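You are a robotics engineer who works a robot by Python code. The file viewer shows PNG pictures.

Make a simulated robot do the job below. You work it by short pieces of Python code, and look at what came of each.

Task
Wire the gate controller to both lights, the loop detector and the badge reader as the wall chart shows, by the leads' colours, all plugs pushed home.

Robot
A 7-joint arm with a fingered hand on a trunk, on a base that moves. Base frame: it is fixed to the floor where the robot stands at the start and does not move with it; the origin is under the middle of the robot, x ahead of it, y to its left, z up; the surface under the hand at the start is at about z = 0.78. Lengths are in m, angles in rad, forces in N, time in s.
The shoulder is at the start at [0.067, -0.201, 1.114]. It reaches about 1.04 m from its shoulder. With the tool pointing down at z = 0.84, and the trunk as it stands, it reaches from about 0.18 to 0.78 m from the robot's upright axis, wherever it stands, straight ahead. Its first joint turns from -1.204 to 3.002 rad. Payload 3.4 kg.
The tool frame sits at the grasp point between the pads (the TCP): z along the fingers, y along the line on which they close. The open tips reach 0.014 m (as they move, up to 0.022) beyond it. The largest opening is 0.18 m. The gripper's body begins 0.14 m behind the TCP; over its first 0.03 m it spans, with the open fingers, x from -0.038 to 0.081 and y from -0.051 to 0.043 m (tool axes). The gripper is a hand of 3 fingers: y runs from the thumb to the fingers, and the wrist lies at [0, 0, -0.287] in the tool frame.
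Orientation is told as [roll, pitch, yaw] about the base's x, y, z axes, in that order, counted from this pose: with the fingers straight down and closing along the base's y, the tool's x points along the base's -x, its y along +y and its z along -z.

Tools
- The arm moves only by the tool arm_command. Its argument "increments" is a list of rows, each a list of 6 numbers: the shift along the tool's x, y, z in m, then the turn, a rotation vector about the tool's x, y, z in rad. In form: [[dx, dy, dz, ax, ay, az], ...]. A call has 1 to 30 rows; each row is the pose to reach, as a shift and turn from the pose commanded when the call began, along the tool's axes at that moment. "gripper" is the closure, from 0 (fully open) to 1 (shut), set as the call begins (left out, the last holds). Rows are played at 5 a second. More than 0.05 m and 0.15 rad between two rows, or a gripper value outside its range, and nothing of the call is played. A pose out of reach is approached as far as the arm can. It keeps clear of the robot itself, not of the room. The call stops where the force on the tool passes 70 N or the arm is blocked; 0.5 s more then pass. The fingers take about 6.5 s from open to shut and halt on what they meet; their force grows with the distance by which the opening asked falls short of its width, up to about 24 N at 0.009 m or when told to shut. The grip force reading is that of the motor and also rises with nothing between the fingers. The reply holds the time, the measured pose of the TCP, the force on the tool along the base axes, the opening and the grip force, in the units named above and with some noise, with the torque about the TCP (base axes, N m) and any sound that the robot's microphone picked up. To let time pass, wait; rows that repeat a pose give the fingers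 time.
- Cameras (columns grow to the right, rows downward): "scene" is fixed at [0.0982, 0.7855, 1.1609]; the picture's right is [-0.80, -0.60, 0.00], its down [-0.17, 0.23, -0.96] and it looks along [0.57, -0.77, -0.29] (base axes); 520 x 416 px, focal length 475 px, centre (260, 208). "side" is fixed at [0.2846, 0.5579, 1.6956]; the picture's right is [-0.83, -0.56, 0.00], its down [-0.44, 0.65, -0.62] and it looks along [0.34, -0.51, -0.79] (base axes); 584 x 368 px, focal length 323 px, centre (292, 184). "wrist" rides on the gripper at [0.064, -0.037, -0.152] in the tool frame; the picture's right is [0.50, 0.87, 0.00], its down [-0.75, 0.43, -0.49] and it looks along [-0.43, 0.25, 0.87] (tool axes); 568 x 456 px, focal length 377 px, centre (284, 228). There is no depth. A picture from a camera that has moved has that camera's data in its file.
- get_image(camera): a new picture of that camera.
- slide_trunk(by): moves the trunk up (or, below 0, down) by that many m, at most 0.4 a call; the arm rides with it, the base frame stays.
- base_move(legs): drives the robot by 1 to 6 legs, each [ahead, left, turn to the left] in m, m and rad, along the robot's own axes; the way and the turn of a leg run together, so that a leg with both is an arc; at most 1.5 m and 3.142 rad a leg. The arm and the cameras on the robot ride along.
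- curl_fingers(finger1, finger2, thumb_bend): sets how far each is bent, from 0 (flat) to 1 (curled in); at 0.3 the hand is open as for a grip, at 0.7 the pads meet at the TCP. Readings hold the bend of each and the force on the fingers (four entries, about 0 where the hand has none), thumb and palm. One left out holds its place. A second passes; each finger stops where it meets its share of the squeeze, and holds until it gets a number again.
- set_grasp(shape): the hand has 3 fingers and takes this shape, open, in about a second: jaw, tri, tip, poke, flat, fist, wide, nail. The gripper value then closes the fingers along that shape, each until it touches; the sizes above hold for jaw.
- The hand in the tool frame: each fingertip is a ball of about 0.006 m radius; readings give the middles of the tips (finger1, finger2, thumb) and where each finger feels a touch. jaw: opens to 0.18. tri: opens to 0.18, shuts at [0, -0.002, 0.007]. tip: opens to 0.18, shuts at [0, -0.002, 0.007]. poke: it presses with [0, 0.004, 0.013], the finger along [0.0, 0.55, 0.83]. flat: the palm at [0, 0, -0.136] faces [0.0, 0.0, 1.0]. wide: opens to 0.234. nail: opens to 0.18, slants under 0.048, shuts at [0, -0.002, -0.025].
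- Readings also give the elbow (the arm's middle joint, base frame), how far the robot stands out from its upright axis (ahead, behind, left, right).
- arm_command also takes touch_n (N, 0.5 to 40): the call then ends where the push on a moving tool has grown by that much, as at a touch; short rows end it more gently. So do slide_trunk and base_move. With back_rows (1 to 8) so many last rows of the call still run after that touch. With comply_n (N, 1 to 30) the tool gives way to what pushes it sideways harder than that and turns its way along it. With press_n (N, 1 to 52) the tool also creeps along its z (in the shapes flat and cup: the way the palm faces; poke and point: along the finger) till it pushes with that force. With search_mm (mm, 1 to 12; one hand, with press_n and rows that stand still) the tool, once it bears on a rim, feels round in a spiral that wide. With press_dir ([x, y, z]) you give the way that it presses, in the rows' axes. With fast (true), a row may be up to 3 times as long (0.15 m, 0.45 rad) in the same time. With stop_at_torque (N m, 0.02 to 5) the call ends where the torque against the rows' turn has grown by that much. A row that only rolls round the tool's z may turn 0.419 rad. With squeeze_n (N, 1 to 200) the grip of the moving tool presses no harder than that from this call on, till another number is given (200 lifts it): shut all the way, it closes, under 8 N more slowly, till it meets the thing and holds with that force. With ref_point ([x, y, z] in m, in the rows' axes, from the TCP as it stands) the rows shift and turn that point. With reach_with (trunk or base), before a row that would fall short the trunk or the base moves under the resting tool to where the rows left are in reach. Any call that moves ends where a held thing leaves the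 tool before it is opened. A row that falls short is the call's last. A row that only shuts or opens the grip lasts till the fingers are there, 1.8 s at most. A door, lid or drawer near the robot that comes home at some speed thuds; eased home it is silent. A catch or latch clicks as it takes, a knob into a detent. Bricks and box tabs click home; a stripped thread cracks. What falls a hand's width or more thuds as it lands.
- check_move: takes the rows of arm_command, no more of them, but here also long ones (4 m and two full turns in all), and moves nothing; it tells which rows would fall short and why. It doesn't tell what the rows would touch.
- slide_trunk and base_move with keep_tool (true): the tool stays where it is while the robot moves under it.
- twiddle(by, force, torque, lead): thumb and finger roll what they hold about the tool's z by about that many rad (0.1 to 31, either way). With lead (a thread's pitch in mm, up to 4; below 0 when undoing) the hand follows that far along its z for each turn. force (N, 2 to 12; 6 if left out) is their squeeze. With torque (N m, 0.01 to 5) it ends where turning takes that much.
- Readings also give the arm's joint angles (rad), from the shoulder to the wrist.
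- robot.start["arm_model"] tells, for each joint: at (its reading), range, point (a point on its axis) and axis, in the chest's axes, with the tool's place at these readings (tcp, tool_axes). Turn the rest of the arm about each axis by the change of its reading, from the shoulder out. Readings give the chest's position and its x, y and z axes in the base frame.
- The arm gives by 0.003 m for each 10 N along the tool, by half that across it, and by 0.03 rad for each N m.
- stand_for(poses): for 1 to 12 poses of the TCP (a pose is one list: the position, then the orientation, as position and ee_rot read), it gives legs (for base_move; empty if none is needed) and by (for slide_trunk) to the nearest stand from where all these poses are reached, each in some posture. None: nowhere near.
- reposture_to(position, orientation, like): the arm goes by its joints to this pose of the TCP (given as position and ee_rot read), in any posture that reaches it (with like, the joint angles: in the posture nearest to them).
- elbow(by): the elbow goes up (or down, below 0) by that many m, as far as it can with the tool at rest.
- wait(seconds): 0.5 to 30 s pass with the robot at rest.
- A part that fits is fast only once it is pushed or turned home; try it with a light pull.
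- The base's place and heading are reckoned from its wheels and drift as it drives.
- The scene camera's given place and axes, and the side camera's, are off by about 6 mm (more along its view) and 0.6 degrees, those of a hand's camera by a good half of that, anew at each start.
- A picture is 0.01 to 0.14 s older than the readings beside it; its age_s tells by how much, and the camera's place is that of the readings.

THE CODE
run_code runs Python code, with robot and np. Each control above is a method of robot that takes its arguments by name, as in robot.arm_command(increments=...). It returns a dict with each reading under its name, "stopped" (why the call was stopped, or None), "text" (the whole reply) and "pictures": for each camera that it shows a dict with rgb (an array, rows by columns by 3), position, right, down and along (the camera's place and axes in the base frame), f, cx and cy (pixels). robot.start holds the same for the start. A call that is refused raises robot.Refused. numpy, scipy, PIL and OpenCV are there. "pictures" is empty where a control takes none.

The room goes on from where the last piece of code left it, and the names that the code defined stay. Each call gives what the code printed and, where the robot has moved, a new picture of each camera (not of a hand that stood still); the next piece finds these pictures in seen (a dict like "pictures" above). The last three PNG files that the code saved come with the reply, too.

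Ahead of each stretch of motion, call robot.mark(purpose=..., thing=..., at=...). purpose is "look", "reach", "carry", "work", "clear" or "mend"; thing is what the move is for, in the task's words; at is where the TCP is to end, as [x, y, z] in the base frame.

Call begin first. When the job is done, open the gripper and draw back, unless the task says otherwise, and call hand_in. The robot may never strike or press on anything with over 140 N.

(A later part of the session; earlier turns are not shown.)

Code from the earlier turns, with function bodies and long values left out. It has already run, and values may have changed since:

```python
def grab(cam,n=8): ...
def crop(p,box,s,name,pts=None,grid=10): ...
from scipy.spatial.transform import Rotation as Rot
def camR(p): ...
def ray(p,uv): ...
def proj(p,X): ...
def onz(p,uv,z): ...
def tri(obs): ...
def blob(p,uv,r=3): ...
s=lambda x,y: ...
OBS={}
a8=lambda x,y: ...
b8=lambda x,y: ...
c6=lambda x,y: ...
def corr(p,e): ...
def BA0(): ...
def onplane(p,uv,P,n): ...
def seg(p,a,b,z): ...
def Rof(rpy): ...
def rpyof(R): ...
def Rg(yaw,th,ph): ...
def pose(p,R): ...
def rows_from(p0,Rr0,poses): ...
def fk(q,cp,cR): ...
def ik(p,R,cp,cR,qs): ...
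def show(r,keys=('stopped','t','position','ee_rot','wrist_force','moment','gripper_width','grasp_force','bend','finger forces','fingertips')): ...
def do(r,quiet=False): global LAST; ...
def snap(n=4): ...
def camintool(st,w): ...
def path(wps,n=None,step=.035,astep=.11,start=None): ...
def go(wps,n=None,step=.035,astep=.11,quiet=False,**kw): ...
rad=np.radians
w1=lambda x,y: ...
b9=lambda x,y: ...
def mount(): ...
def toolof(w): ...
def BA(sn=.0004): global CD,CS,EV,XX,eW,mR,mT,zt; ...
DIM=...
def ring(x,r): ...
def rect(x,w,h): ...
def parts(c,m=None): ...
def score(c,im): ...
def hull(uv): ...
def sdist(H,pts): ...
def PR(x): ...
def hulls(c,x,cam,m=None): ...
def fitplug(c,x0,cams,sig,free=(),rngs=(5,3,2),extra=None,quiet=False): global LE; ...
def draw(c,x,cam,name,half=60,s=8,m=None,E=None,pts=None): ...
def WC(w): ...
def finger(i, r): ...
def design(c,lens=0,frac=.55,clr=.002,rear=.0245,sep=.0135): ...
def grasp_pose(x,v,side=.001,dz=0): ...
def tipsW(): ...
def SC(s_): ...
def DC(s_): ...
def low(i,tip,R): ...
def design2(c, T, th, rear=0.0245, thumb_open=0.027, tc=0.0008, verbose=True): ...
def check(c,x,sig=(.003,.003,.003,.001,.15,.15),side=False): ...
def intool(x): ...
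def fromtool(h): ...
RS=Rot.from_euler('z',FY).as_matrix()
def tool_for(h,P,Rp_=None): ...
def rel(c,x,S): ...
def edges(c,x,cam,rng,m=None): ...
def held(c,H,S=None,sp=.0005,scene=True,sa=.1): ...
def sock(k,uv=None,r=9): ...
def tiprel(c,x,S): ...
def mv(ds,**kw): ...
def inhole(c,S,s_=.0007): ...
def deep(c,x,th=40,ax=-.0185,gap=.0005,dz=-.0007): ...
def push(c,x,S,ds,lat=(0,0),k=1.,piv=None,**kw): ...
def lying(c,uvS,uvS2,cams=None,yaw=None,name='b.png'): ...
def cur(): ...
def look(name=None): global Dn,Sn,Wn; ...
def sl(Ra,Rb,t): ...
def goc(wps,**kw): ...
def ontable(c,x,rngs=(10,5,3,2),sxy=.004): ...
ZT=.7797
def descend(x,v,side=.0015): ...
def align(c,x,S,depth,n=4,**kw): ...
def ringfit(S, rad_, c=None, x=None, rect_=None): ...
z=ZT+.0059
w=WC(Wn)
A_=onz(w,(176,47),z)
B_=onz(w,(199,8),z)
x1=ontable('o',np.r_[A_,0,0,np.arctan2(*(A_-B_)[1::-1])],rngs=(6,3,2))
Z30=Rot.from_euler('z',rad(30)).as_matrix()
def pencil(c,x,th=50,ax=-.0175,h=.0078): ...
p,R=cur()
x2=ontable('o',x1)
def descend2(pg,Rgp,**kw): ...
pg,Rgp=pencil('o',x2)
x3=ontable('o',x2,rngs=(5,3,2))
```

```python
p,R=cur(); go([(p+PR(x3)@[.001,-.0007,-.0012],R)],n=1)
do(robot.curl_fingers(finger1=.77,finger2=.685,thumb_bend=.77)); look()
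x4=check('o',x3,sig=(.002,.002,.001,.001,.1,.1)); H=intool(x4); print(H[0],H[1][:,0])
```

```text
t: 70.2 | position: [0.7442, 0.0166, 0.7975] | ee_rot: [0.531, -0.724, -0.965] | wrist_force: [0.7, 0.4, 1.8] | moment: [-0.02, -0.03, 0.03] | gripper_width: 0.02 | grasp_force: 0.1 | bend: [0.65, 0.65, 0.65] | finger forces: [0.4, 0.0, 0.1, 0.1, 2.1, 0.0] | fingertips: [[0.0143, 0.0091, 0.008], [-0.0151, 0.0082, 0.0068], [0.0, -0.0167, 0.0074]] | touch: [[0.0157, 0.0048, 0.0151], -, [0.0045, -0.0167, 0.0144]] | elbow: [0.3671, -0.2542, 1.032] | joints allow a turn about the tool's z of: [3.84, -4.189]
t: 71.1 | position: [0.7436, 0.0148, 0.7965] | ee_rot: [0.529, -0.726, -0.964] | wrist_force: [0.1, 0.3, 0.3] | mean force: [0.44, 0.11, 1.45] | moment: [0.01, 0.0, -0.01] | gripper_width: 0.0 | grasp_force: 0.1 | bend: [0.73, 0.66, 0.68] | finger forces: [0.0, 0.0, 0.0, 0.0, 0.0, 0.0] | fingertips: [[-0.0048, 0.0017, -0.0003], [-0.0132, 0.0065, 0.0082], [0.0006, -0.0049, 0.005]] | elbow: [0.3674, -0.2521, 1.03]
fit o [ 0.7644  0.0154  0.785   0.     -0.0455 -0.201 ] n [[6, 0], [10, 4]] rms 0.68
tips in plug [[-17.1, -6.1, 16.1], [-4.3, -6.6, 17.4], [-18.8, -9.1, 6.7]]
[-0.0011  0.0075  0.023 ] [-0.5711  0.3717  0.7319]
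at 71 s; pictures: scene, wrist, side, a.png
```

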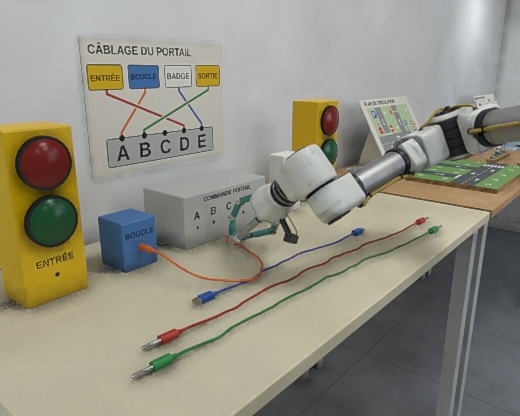

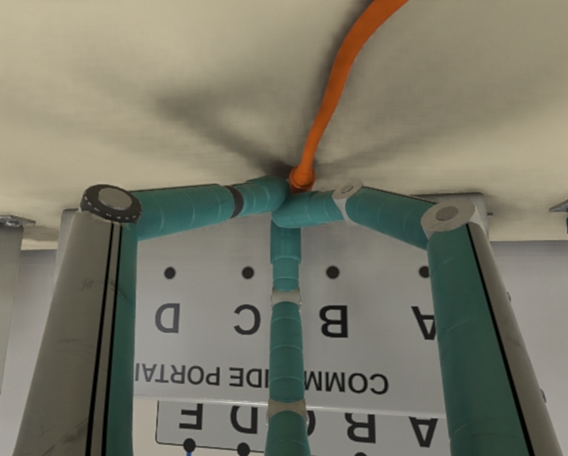

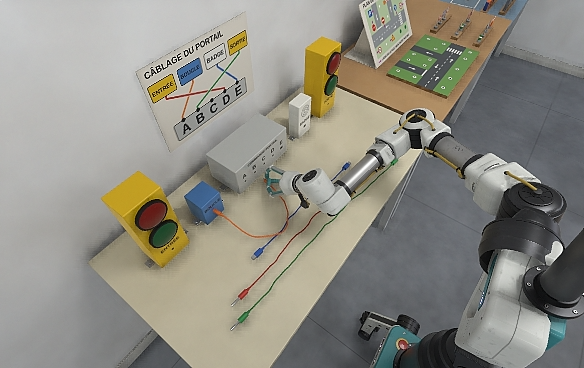

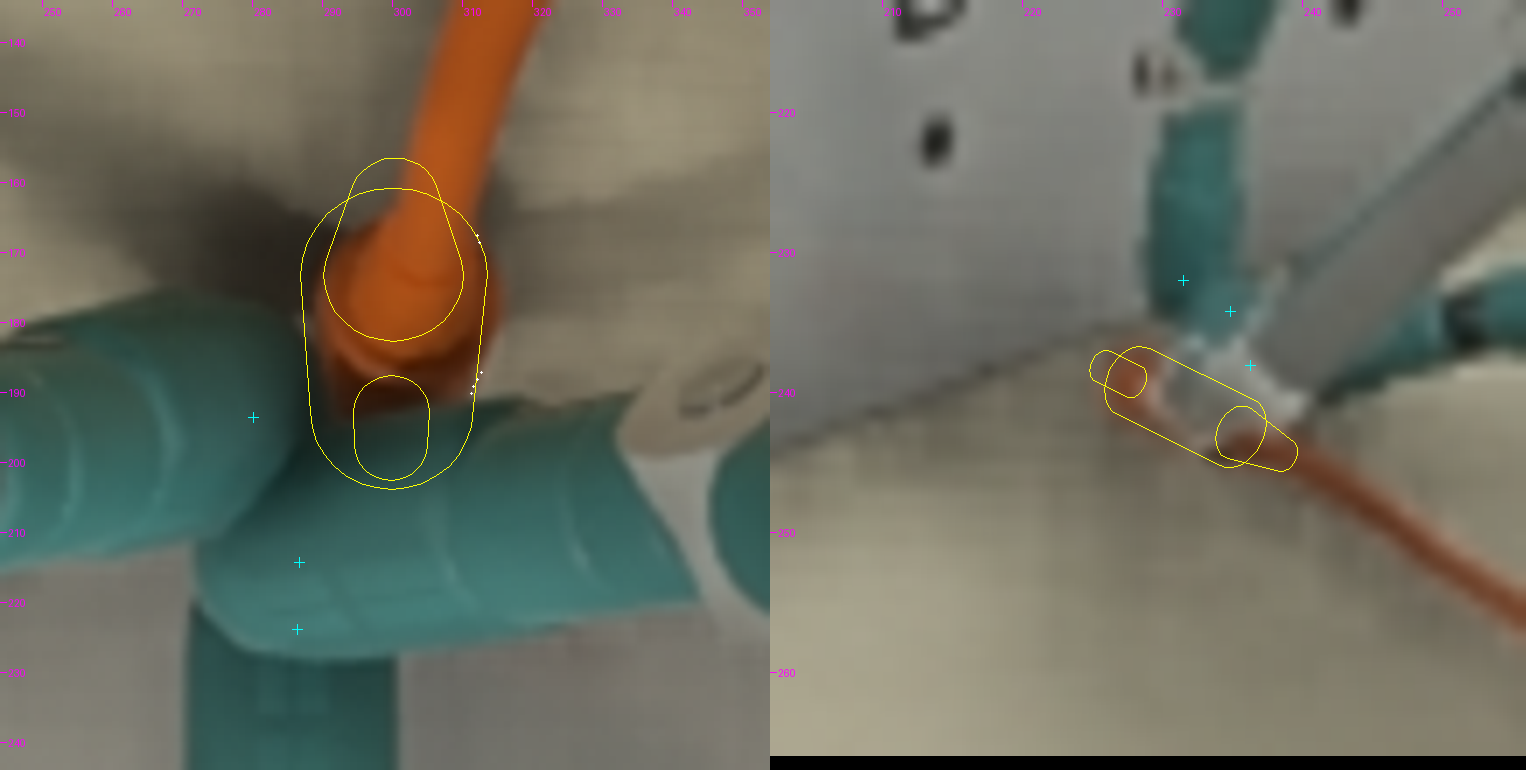

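```python
x0=x3.copy(); x0[:3]+=PR(x3)@[.004,.0065,0]; x0[5]-=.03
x4=ontable('o',x0,rngs=(5,3,2))
pg,Rgp=pencil('o',x4); p,R=cur()
go([(p+[0,0,.008],R),(pg+[0,0,.014],Rgp)],n=5,gripper=.875,squeeze_n=11); look()
x5=ontable('o',x4,rngs=(7,3,2))
```

```text
fit o [ 0.7661  0.0146  0.7852  0.     -0.0012 -0.2587] n [[42, 1]] rms 0.55
tips in plug [[-19.3, -6.8, 15.2], [-6.5, -6.5, 17.1], [-20.3, -9.8, 5.7]]
t: 72.7 | position: [0.7485, 0.0207, 0.811] | ee_rot: [0.54, -0.726, -0.996] | wrist_force: [-0.1, 0.5, 0.8] | moment: [0.01, -0.02, -0.01] | gripper_width: 0.0225 | grasp_force: 0.0 | bend: [0.64, 0.65, 0.65] | finger forces: [0.0, 0.1, 0.0, 0.0, 0.0, 0.0] | fingertips: [[0.0161, 0.0091, 0.0086], [-0.0147, 0.0098, 0.0068], [-0.0006, -0.0179, 0.0061]] | elbow: [0.3744, -0.2454, 1.0348] | joints allow a turn about the tool's z of: [3.84, -4.189]
fit o [ 0.7622  0.0066  0.7856 -0.      0.     -0.2528] n [[17, 1]] rms 0.5
tips in plug [[-16.2, 25.8, 13.6], [-0.5, 10.9, 35.4], [-17.9, -5.9, 15.9]]
at 73 s; pictures: scene, wrist, side, a.png
```

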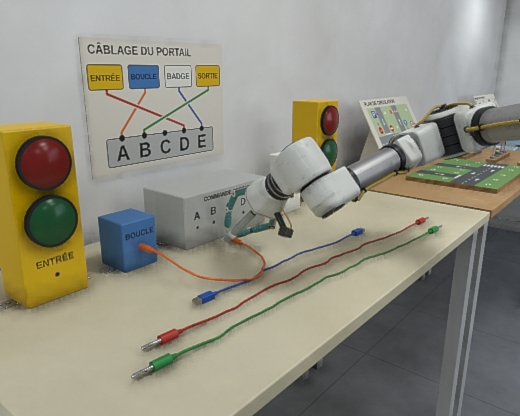

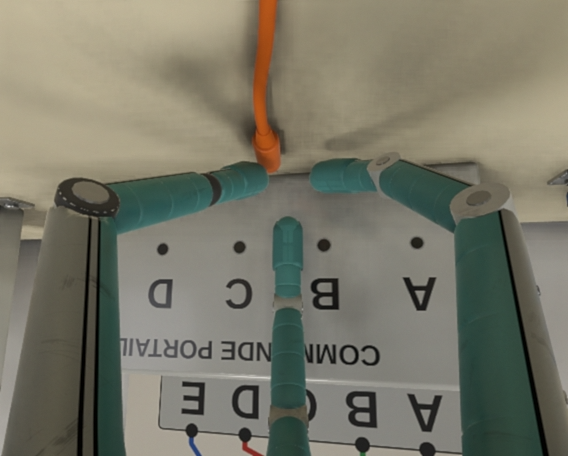

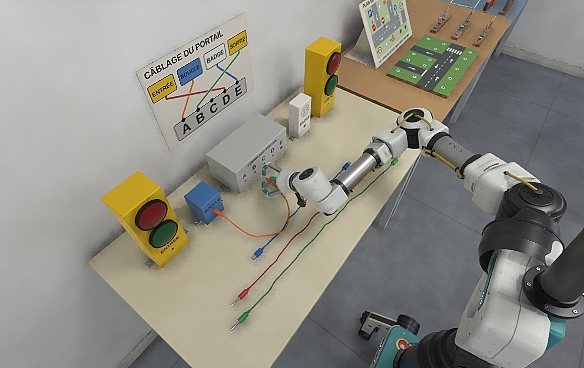

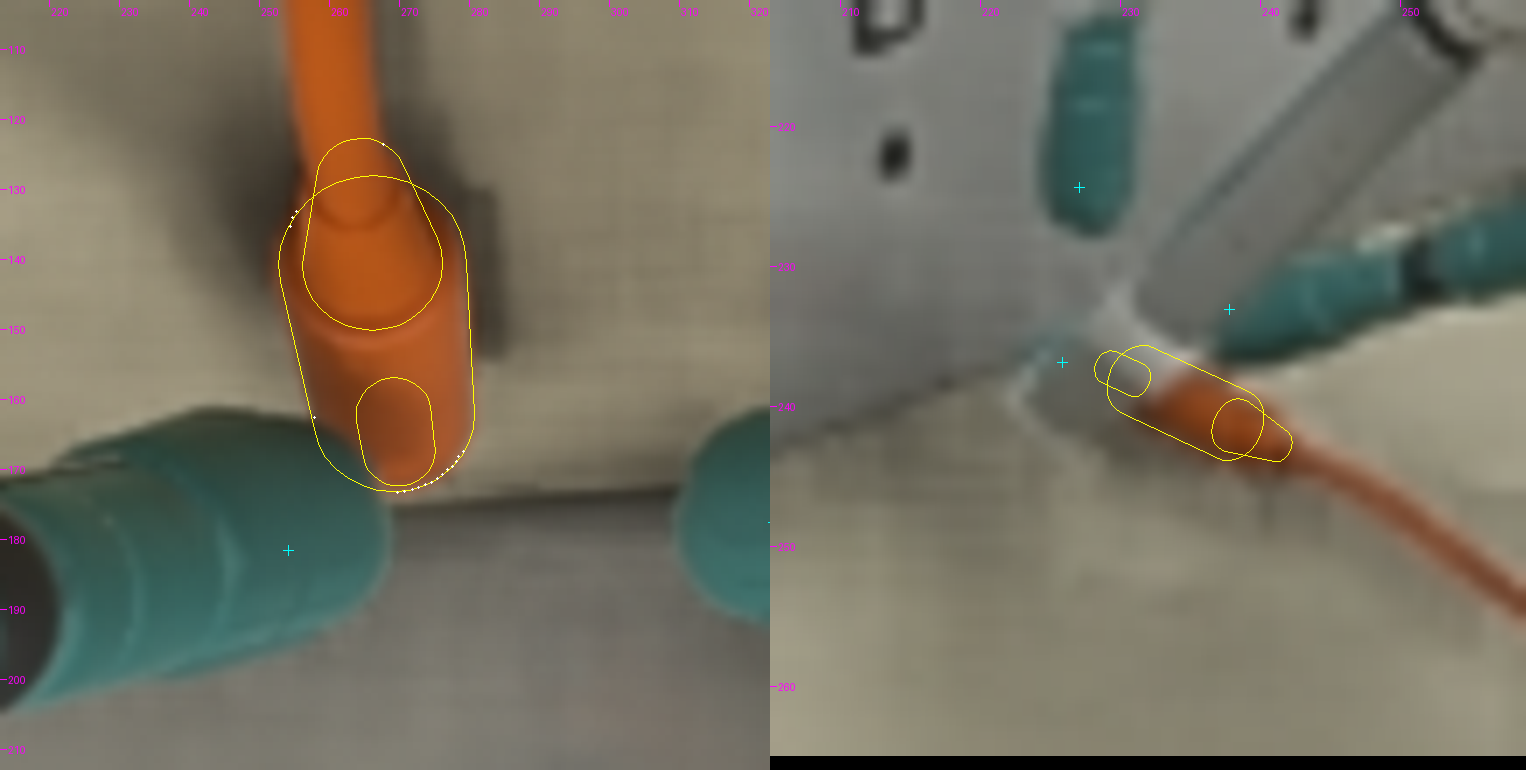

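```python
x5=ontable('o',x5,rngs=(4,3,2)); x5[:3]-=PR(x5)[:,0]*.0008
pg,Rgp=pencil('o',x5,th=48); descend2(pg,Rgp,gripper=.893); look(); x6=ontable('o',x5,rngs=(5,3,2))
```

```text
fit o [ 0.7626  0.0065  0.7854  0.     -0.0004 -0.2425] n [[84, 9]] rms 0.39
tips in plug [[-16.4, 26.0, 13.7], [-0.7, 10.8, 35.6], [-18.3, -5.7, 16.0]]
t: 75.7 | position: [0.7424, 0.0117, 0.7981] | ee_rot: [0.508, -0.703, -0.949] | wrist_force: [-0.3, -0.3, 2.8] | moment: [-0.02, 0.0, -0.02] | gripper_width: 0.0181 | grasp_force: 0.0 | bend: [0.66, 0.66, 0.66] | finger forces: [0.0, 0.0, 0.0, 0.1, 2.4, 0.1] | fingertips: [[0.0135, 0.0085, 0.0069], [-0.0137, 0.0076, 0.0076], [-0.0004, -0.0153, 0.0069]] | touch: [-, -, [0.004, -0.0172, 0.0146]] | elbow: [0.3679, -0.2582, 1.0333] | joints allow a turn about the tool's z of: [3.84, -4.189] | stopped in row 11: the force on the tool changed by as much as was asked; the commanded pose now lies on the row's line, as far along as the tool got
tcp-pg [-0.9161 -0.8496  0.6753]
fit o [ 0.7609  0.0059  0.7857 -0.     -0.0011 -0.2408] n [[95, 5]] rms 0.29
tips in plug [[-18.6, 14.1, 2.4], [-2.6, -0.2, 19.2], [-18.4, -13.5, 2.6]]
at 76 s; pictures: scene, wrist, side, a.png
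```

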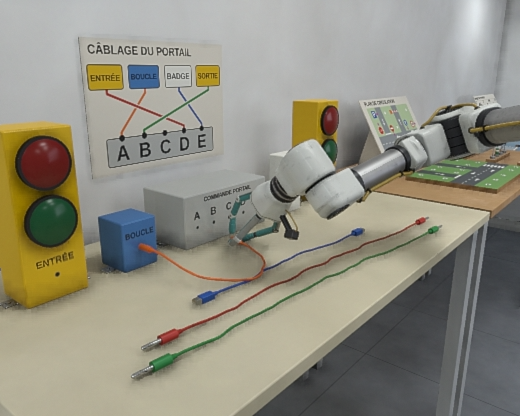

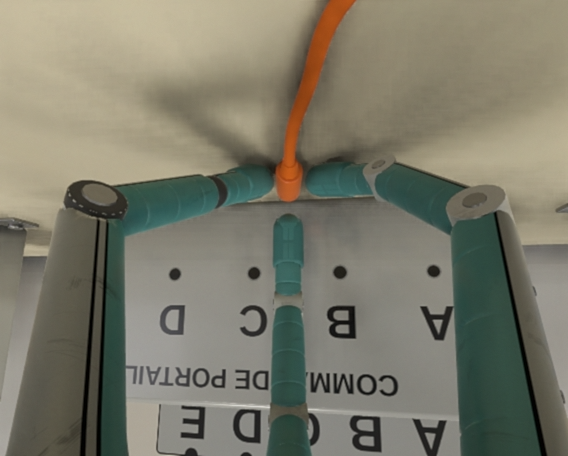

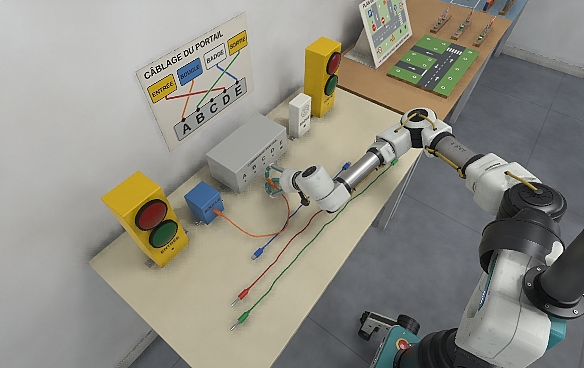

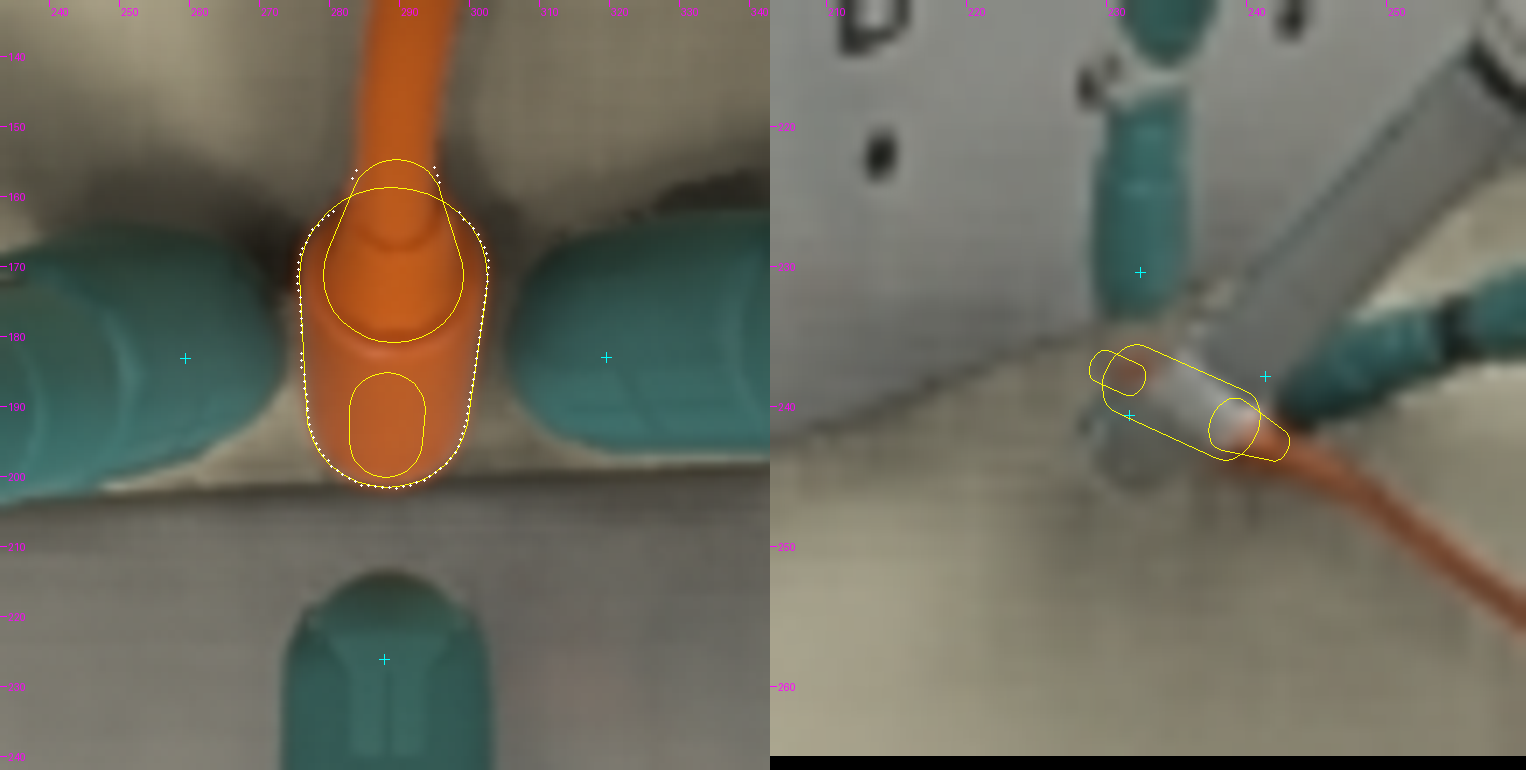

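```python
p,R=cur()
do(robot.arm_command(increments=[[0]*6]*5,gripper=.95,squeeze_n=10,press_n=4,press_dir=[float(v) for v in R.T@[0,0,-1]])); look()
x7=check('o',x6,sig=(.002,.002,.001,.001,.1,.1)); H=intool(x7); print(H[0],H[1][:,0])
```

```text
t: 78.3 | position: [0.7431, 0.0121, 0.7974] | ee_rot: [0.51, -0.701, -0.951] | wrist_force: [-1.1, 0.2, 3.4] | mean force: [-0.8, 0.04, 4.69] | moment: [0.03, 0.0, -0.01] | gripper_width: 0.0102 | grasp_force: 3.9 | bend: [0.69, 0.71, 0.68] | finger forces: [4.7, 0.8, 0.0, 0.0, 4.1, 0.1] | fingertips: [[0.0065, 0.0061, 0.0056], [-0.0036, 0.0026, 0.0052], [-0.0003, -0.0099, 0.0061]] | touch: [[0.0068, 0.0018, 0.0067], [0.0008, 0.0008, 0.0073], [0.0027, -0.0074, 0.0084]] | elbow: [0.3686, -0.2585, 1.0297] | joints allow a turn about the tool's z of: [3.84, -4.189]
fit o [ 0.7609  0.0069  0.7873 -0.     -0.0495 -0.2992] n [[22, 10], [0, 2]] rms 0.47
tips in plug [[-15.3, 8.0, 5.7], [-10.2, 0.2, 10.9], [-15.4, -9.3, 3.8]]
[-0.0035  0.0015  0.0201] [-0.6392  0.2978  0.7091]
at 78 s; pictures: scene, wrist, side, a.png
```

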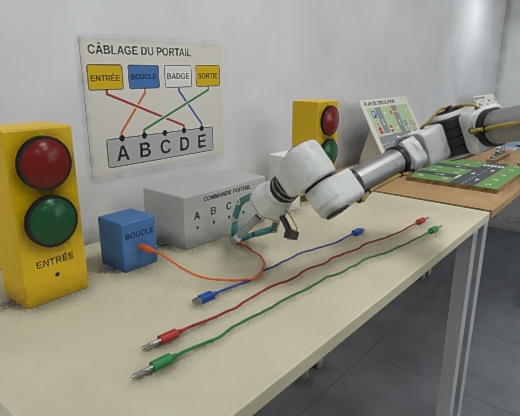

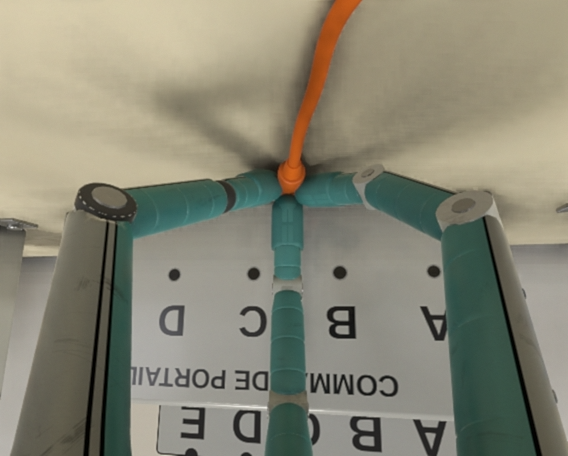

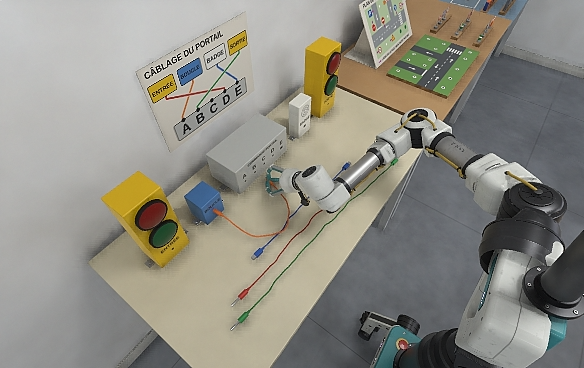

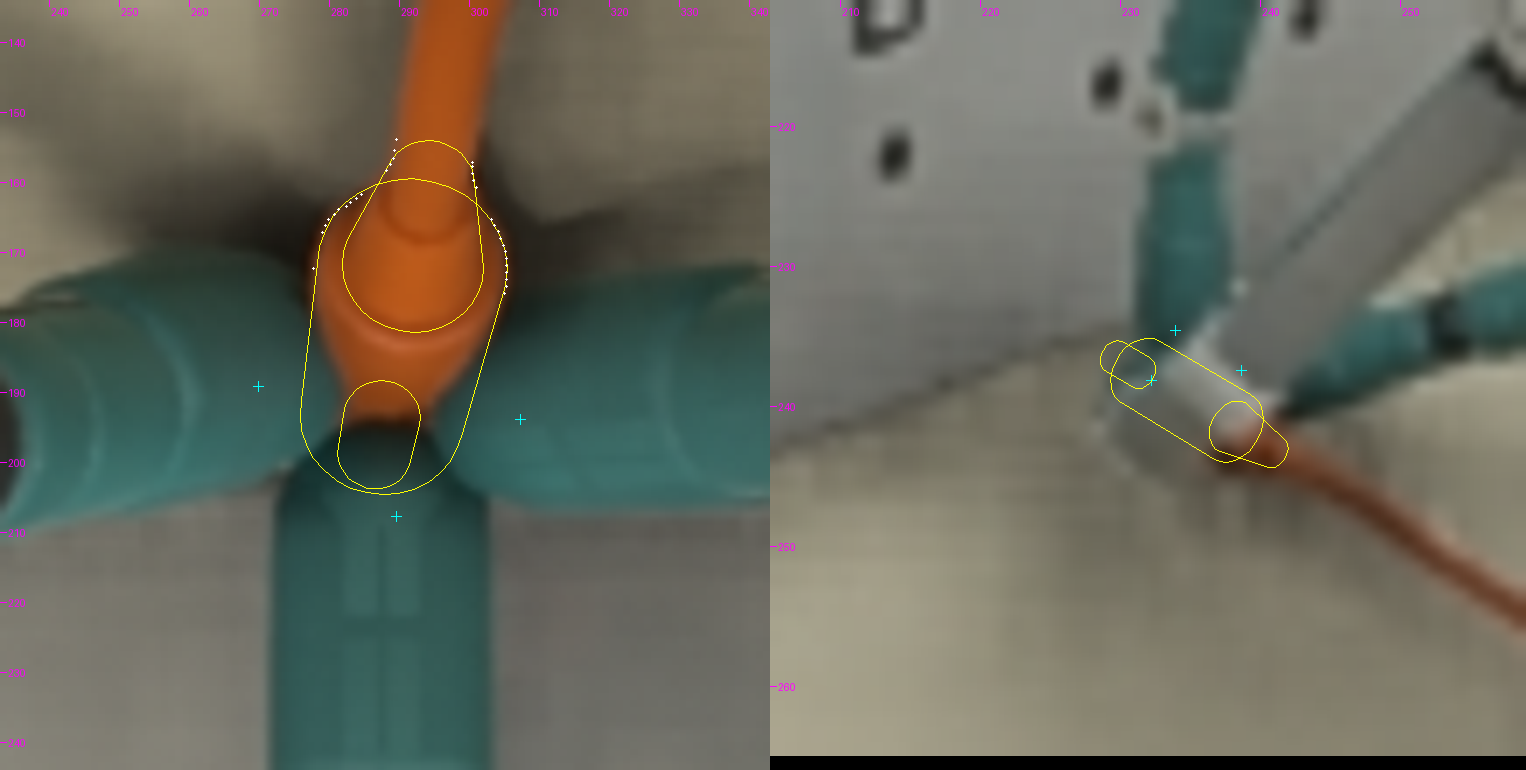

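```python
def sidegrip(c,yaw,th,rear=.0225,tc=.0009):
    Rp_=DIM[c].get('R',.0068); hc=DIM[c].get('R',.0055); T=np.array([[.0069,.004,.0074],[-.005,.003,.0068],[0,-.025,.0083]])
    from scipy.optimize import brentq
    ph=brentq(lambda ph:low(2,T[2],Rg(rad(yaw),rad(th),ph))-low(0,T[0],Rg(rad(yaw),rad(th),ph))-tc,-.3,.3); R=Rg(rad(yaw),rad(th),ph)
    t=np.array([-rear,Rp_+.0058,0])-R@T[0]; t[2]=-hc-low(0,T[0],R); T[2,1]=-(2*Rp_+.0045)
    print('design',np.degrees(ph).round(1),((T@R.T+t)*1000).round(1).tolist()); return np.r_[t*1000,rad(yaw),rad(th),ph]
vo=sidegrip('o',-11,33)
x7=x6.copy(); pg,Rgp=grasp_pose(x7,vo,side=.001); p,R=cur()
do(robot.arm_command(increments=[[0]*6],gripper=.87))
goc([(p+[0,0,.012],sl(R,Rgp,.15)),(pg+[0,0,.014],Rgp)],squeeze_n=14)
do(robot.curl_fingers(finger1=.702,finger2=.703,thumb_bend=.615)); look('W9')
x8=ontable('o',x7)
```

```text
design 4.2 [[-22.5, 11.7, 2.0], [-13.3, 8.4, 8.9], [-20.2, -9.6, 3.5]]
t: 80.0 | position: [0.7451, 0.0122, 0.7985] | ee_rot: [0.51, -0.705, -0.951] | wrist_force: [-0.1, 1.4, 5.4] | mean force: [0.24, 0.5, 3.55] | moment: [-0.08, 0.02, -0.02] | gripper_width: 0.0242 | grasp_force: 0.1 | bend: [0.65, 0.65, 0.64] | finger forces: [0.0, 0.1, 0.0, 0.0, 5.2, 0.1] | fingertips: [[0.0144, 0.0093, 0.0076], [-0.0148, 0.0089, 0.0079], [0.0, -0.0177, 0.0071]] | touch: [-, -, [0.0032, -0.0196, 0.0138]] | elbow: [0.3686, -0.2585, 1.0297] | joints allow a turn about the tool's z of: [3.84, -4.189]
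t: 81.5 | position: [0.741, 0.0173, 0.8086] | ee_rot: [0.091, -0.572, -0.485] | wrist_force: [-0.4, -0.5, -0.7] | moment: [0.0, -0.02, 0.02] | gripper_width: 0.023 | grasp_force: 0.1 | bend: [0.65, 0.65, 0.65] | finger forces: [0.0, 0.1, 0.0, 0.0, 0.1, 0.0] | fingertips: [[0.0157, 0.0085, 0.0071], [-0.0157, 0.009, 0.0073], [-0.0004, -0.019, 0.0079]] | elbow: [0.3841, -0.2392, 1.0778] | joints allow a turn about the tool's z of: [4.189, -3.491]
t: 82.7 | position: [0.7406, 0.0168, 0.8084] | ee_rot: [0.091, -0.572, -0.485] | wrist_force: [-0.4, -0.4, 0.0] | mean force: [0.07, 0.09, -0.03] | moment: [0.0, 0.0, -0.02] | gripper_width: 0.0152 | grasp_force: 0.1 | bend: [0.7, 0.7, 0.61] | finger forces: [0.1, 0.0, 0.0, 0.1, 0.0, 0.1] | fingertips: [[0.0062, 0.0024, 0.0065], [-0.0064, 0.0029, 0.0073], [-0.0003, -0.0268, 0.0074]] | elbow: [0.3866, -0.2374, 1.0779]
fit o [ 0.7615  0.006   0.7853  0.      0.0002 -0.2686] n [[89, 25]] rms 0.29
tips in plug [[-24.4, 7.9, 15.7], [-13.6, 6.1, 21.9], [-23.5, -22.0, 16.3]]
at 83 s; pictures: scene, wrist, side, a.png
```

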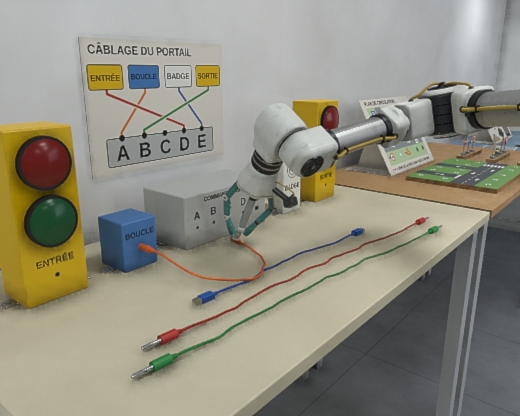

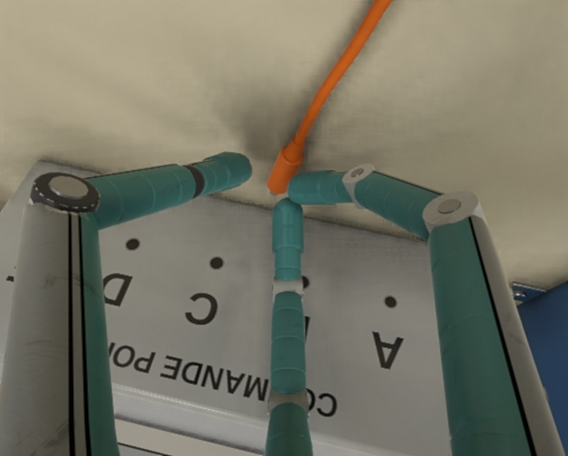

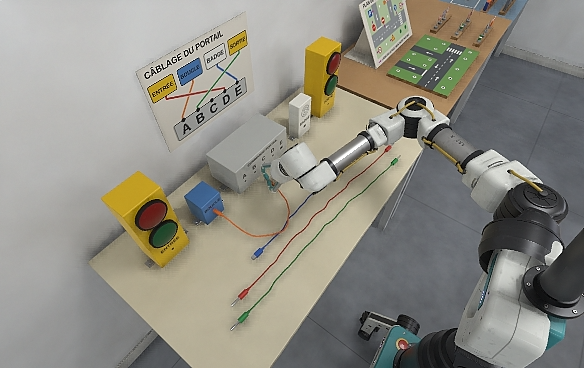

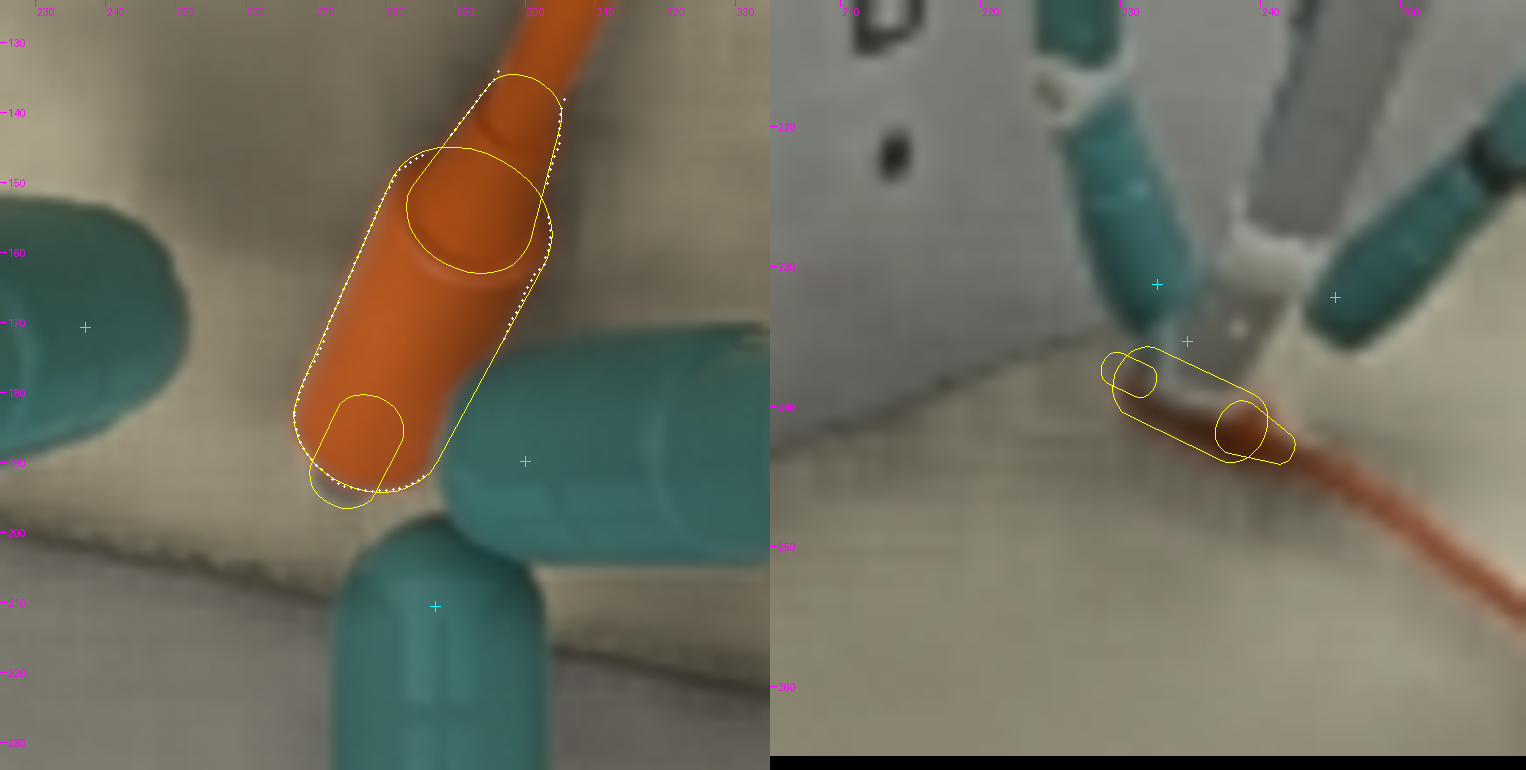

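```python
vo[0]-=.6
descend(x8,vo,side=.0015); look(); x9=ontable('o',x8,rngs=(5,3,2))
import shutil; shutil.copy('a.png','b.png')
T=(tipsW()-x9[:3])@PR(x9)*1000
if T[0,2]<4 and -26<T[0,0]<-20:
    do(robot.curl_fingers(thumb_bend=.75)); look(); x9b=x9.copy(); x9b[:3]+=PR(x9)[:,1]*.0018
    x10=check('o',x9b,sig=(.002,.002,.0003,.001,.03,.1)); H=intool(x10); print(H[0],H[1][:,0])
```

```text
t: 84.8 | position: [0.7423, 0.0208, 0.7957] | ee_rot: [0.092, -0.569, -0.513] | wrist_force: [-0.1, -1.0, 1.4] | moment: [-0.06, 0.03, -0.04] | gripper_width: 0.0152 | grasp_force: 1.5 | bend: [0.7, 0.7, 0.61] | finger forces: [0.3, 0.0, 0.0, 0.1, 1.9, 0.1] | fingertips: [[0.0062, 0.0024, 0.0065], [-0.0064, 0.0029, 0.0073], [-0.0003, -0.0268, 0.0074]] | touch: [[0.0033, 0.001, 0.0113], -, [0.0037, -0.0282, 0.014]] | elbow: [0.393, -0.2279, 1.0763] | joints allow a turn about the tool's z of: [4.014, -3.491]
tcp-pg [-0.1893  0.4746 -1.3563]
fit o [ 0.7605  0.0066  0.7851  0.      0.0005 -0.2684] n [[75, 22]] rms 0.38
tips in plug [[-22.6, 11.7, 1.9], [-11.8, 9.6, 8.0], [-22.5, -18.2, 2.4]]
t: 85.7 | position: [0.7421, 0.0207, 0.7954] | ee_rot: [0.087, -0.572, -0.511] | wrist_force: [0.4, -0.9, 3.2] | mean force: [-0.8, -0.29, 2.66] | moment: [-0.03, -0.02, -0.03] | gripper_width: 0.0078 | grasp_force: 2.5 | bend: [0.7, 0.69, 0.65] | finger forces: [2.7, 0.1, 0.0, 0.0, 1.9, 0.0] | fingertips: [[0.0054, 0.0044, 0.0079], [-0.0069, 0.0044, 0.0081], [0.0, -0.0191, 0.0077]] | touch: [[0.0045, 0.0001, 0.0125], -, [0.003, -0.0164, 0.0126]] | elbow: [0.393, -0.2279, 1.0763]
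fit o [ 0.7609  0.0067  0.7851  0.      0.0034 -0.2938] n [[46, 22], [0, 2]] rms 0.35
tips in plug [[-21.7, 12.4, 0.9], [-11.5, 10.2, 7.4], [-21.3, -11.6, 2.3]]
[-0.0141 -0.0042  0.0209] [-0.8196  0.1687  0.5475]
at 86 s; pictures: scene, wrist, side, b.png, a.png
```

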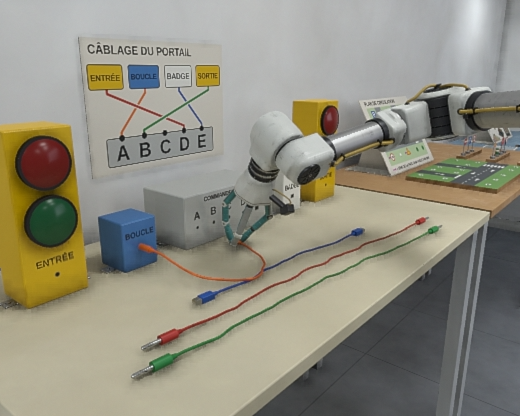

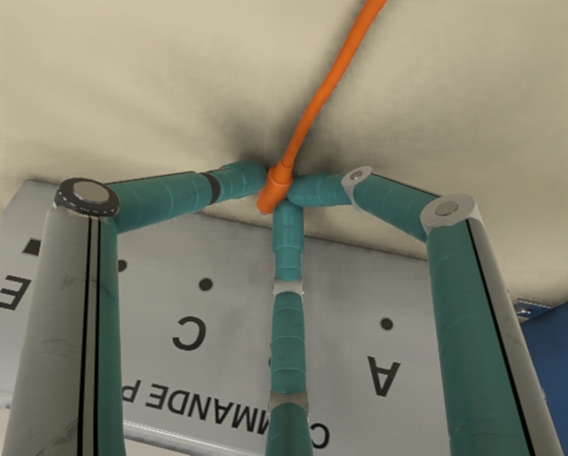

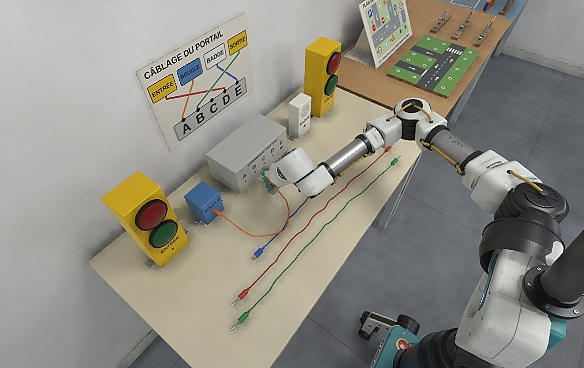

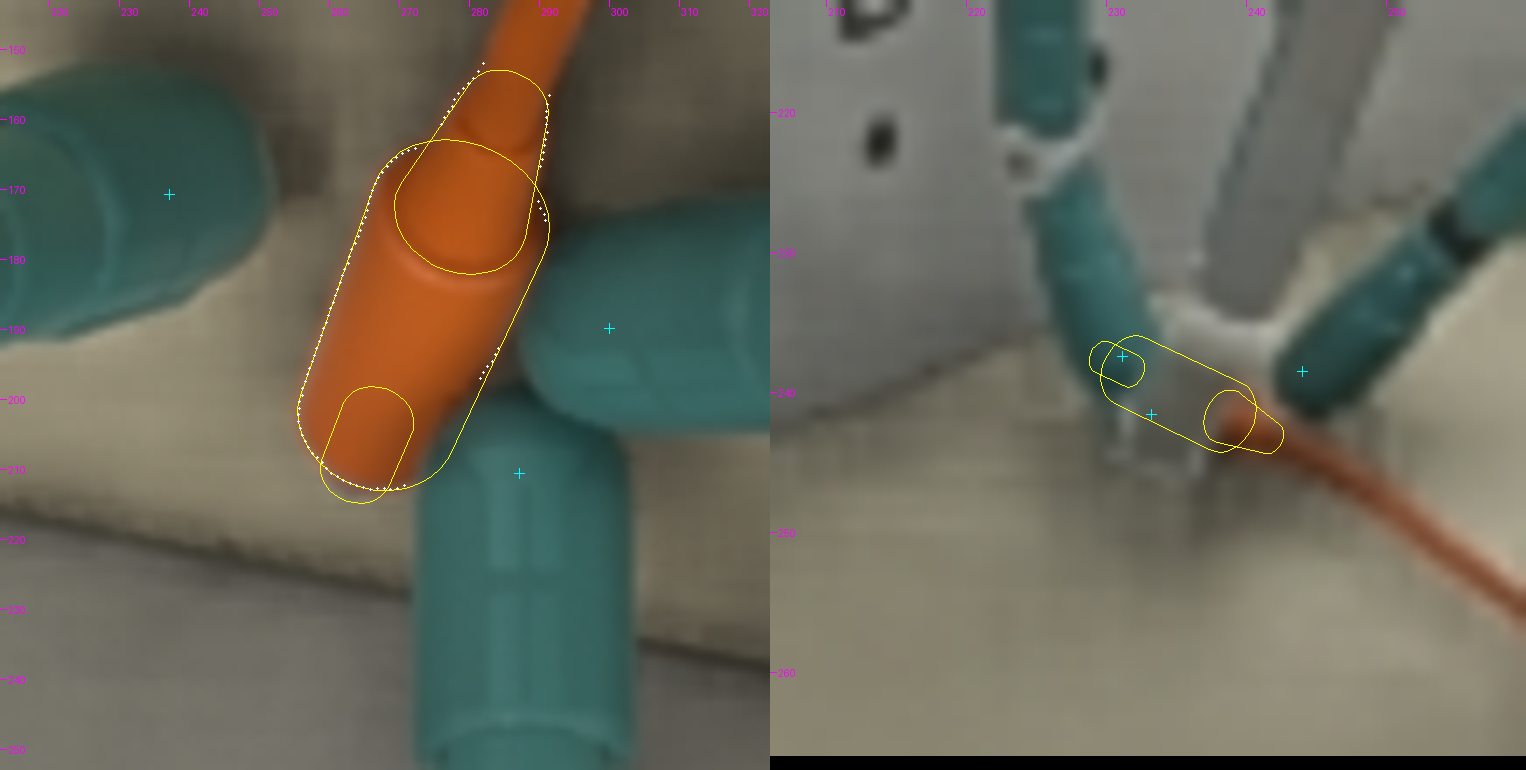

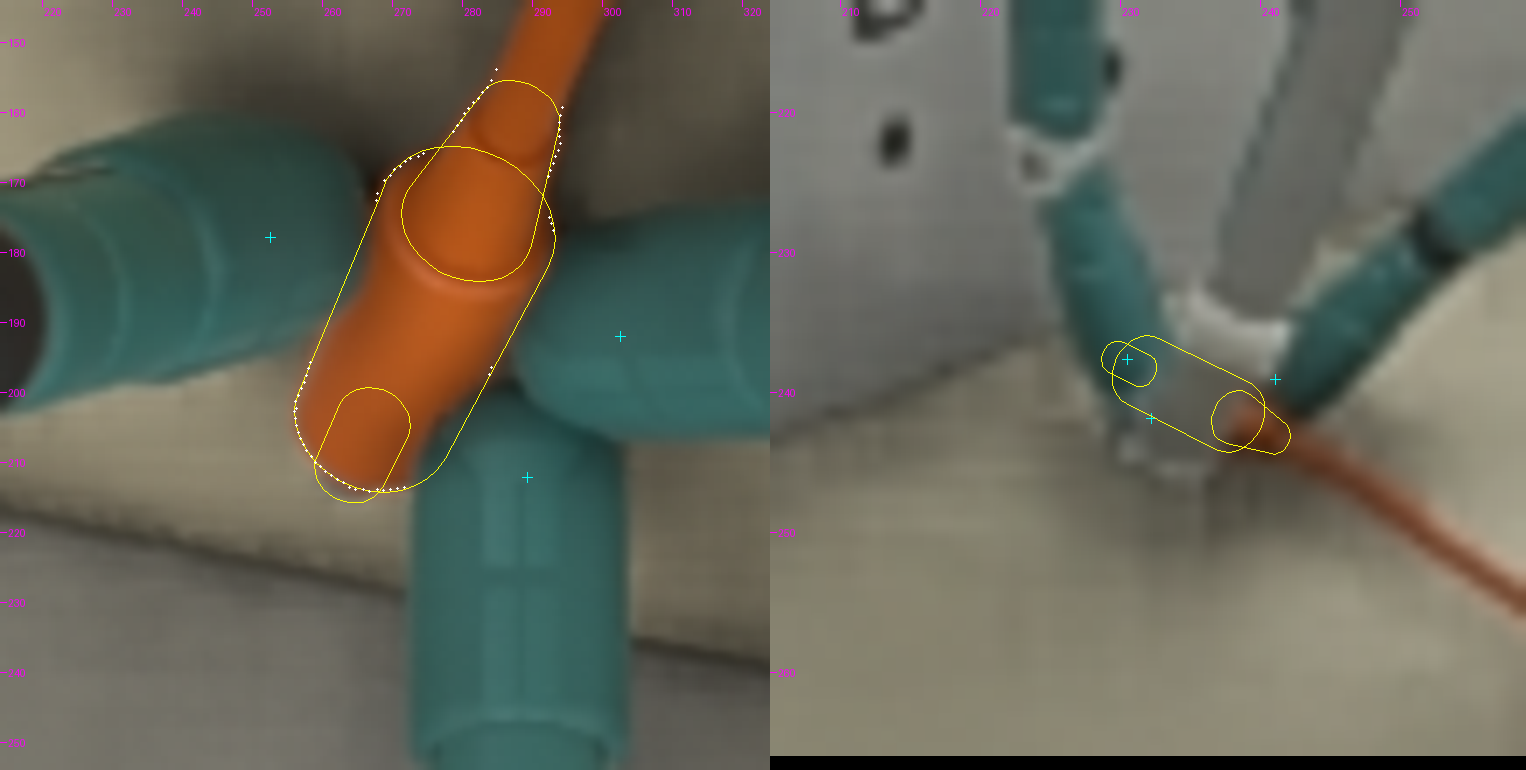

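```python
do(robot.curl_fingers(finger1=.712,thumb_bend=.76)); look()
x10=check('o',x10,sig=(.002,.002,.0003,.001,.03,.1)); H=intool(x10); print(H[0],H[1][:,0])
```

```text
t: 86.8 | position: [0.7437, 0.0208, 0.7957] | ee_rot: [0.092, -0.573, -0.512] | wrist_force: [1.0, 0.7, 2.4] | mean force: [0.14, -0.37, 1.85] | moment: [-0.04, -0.07, 0.01] | gripper_width: 0.0045 | grasp_force: 10.6 | bend: [0.71, 0.7, 0.65] | finger forces: [5.5, 5.9, 0.0, 0.0, 9.1, 0.0] | fingertips: [[0.0037, 0.0017, 0.006], [-0.0058, 0.003, 0.0078], [0.0005, -0.0164, 0.0071]] | touch: [[0.0037, -0.0018, 0.0066], [-0.0076, -0.0011, 0.0129], [0.0013, -0.0134, 0.0088]] | elbow: [0.393, -0.2279, 1.0763]
fit o [ 0.7625  0.0061  0.7851  0.     -0.0069 -0.3665] n [[35, 24], [0, 2]] rms 0.37
tips in plug [[-23.1, 9.3, 4.0], [-14.0, 9.5, 7.7], [-21.6, -9.0, 3.4]]
[-0.0146 -0.0056  0.0217] [-0.8354  0.0964  0.5412]
at 87 s; pictures: scene, wrist, side, a.png
```

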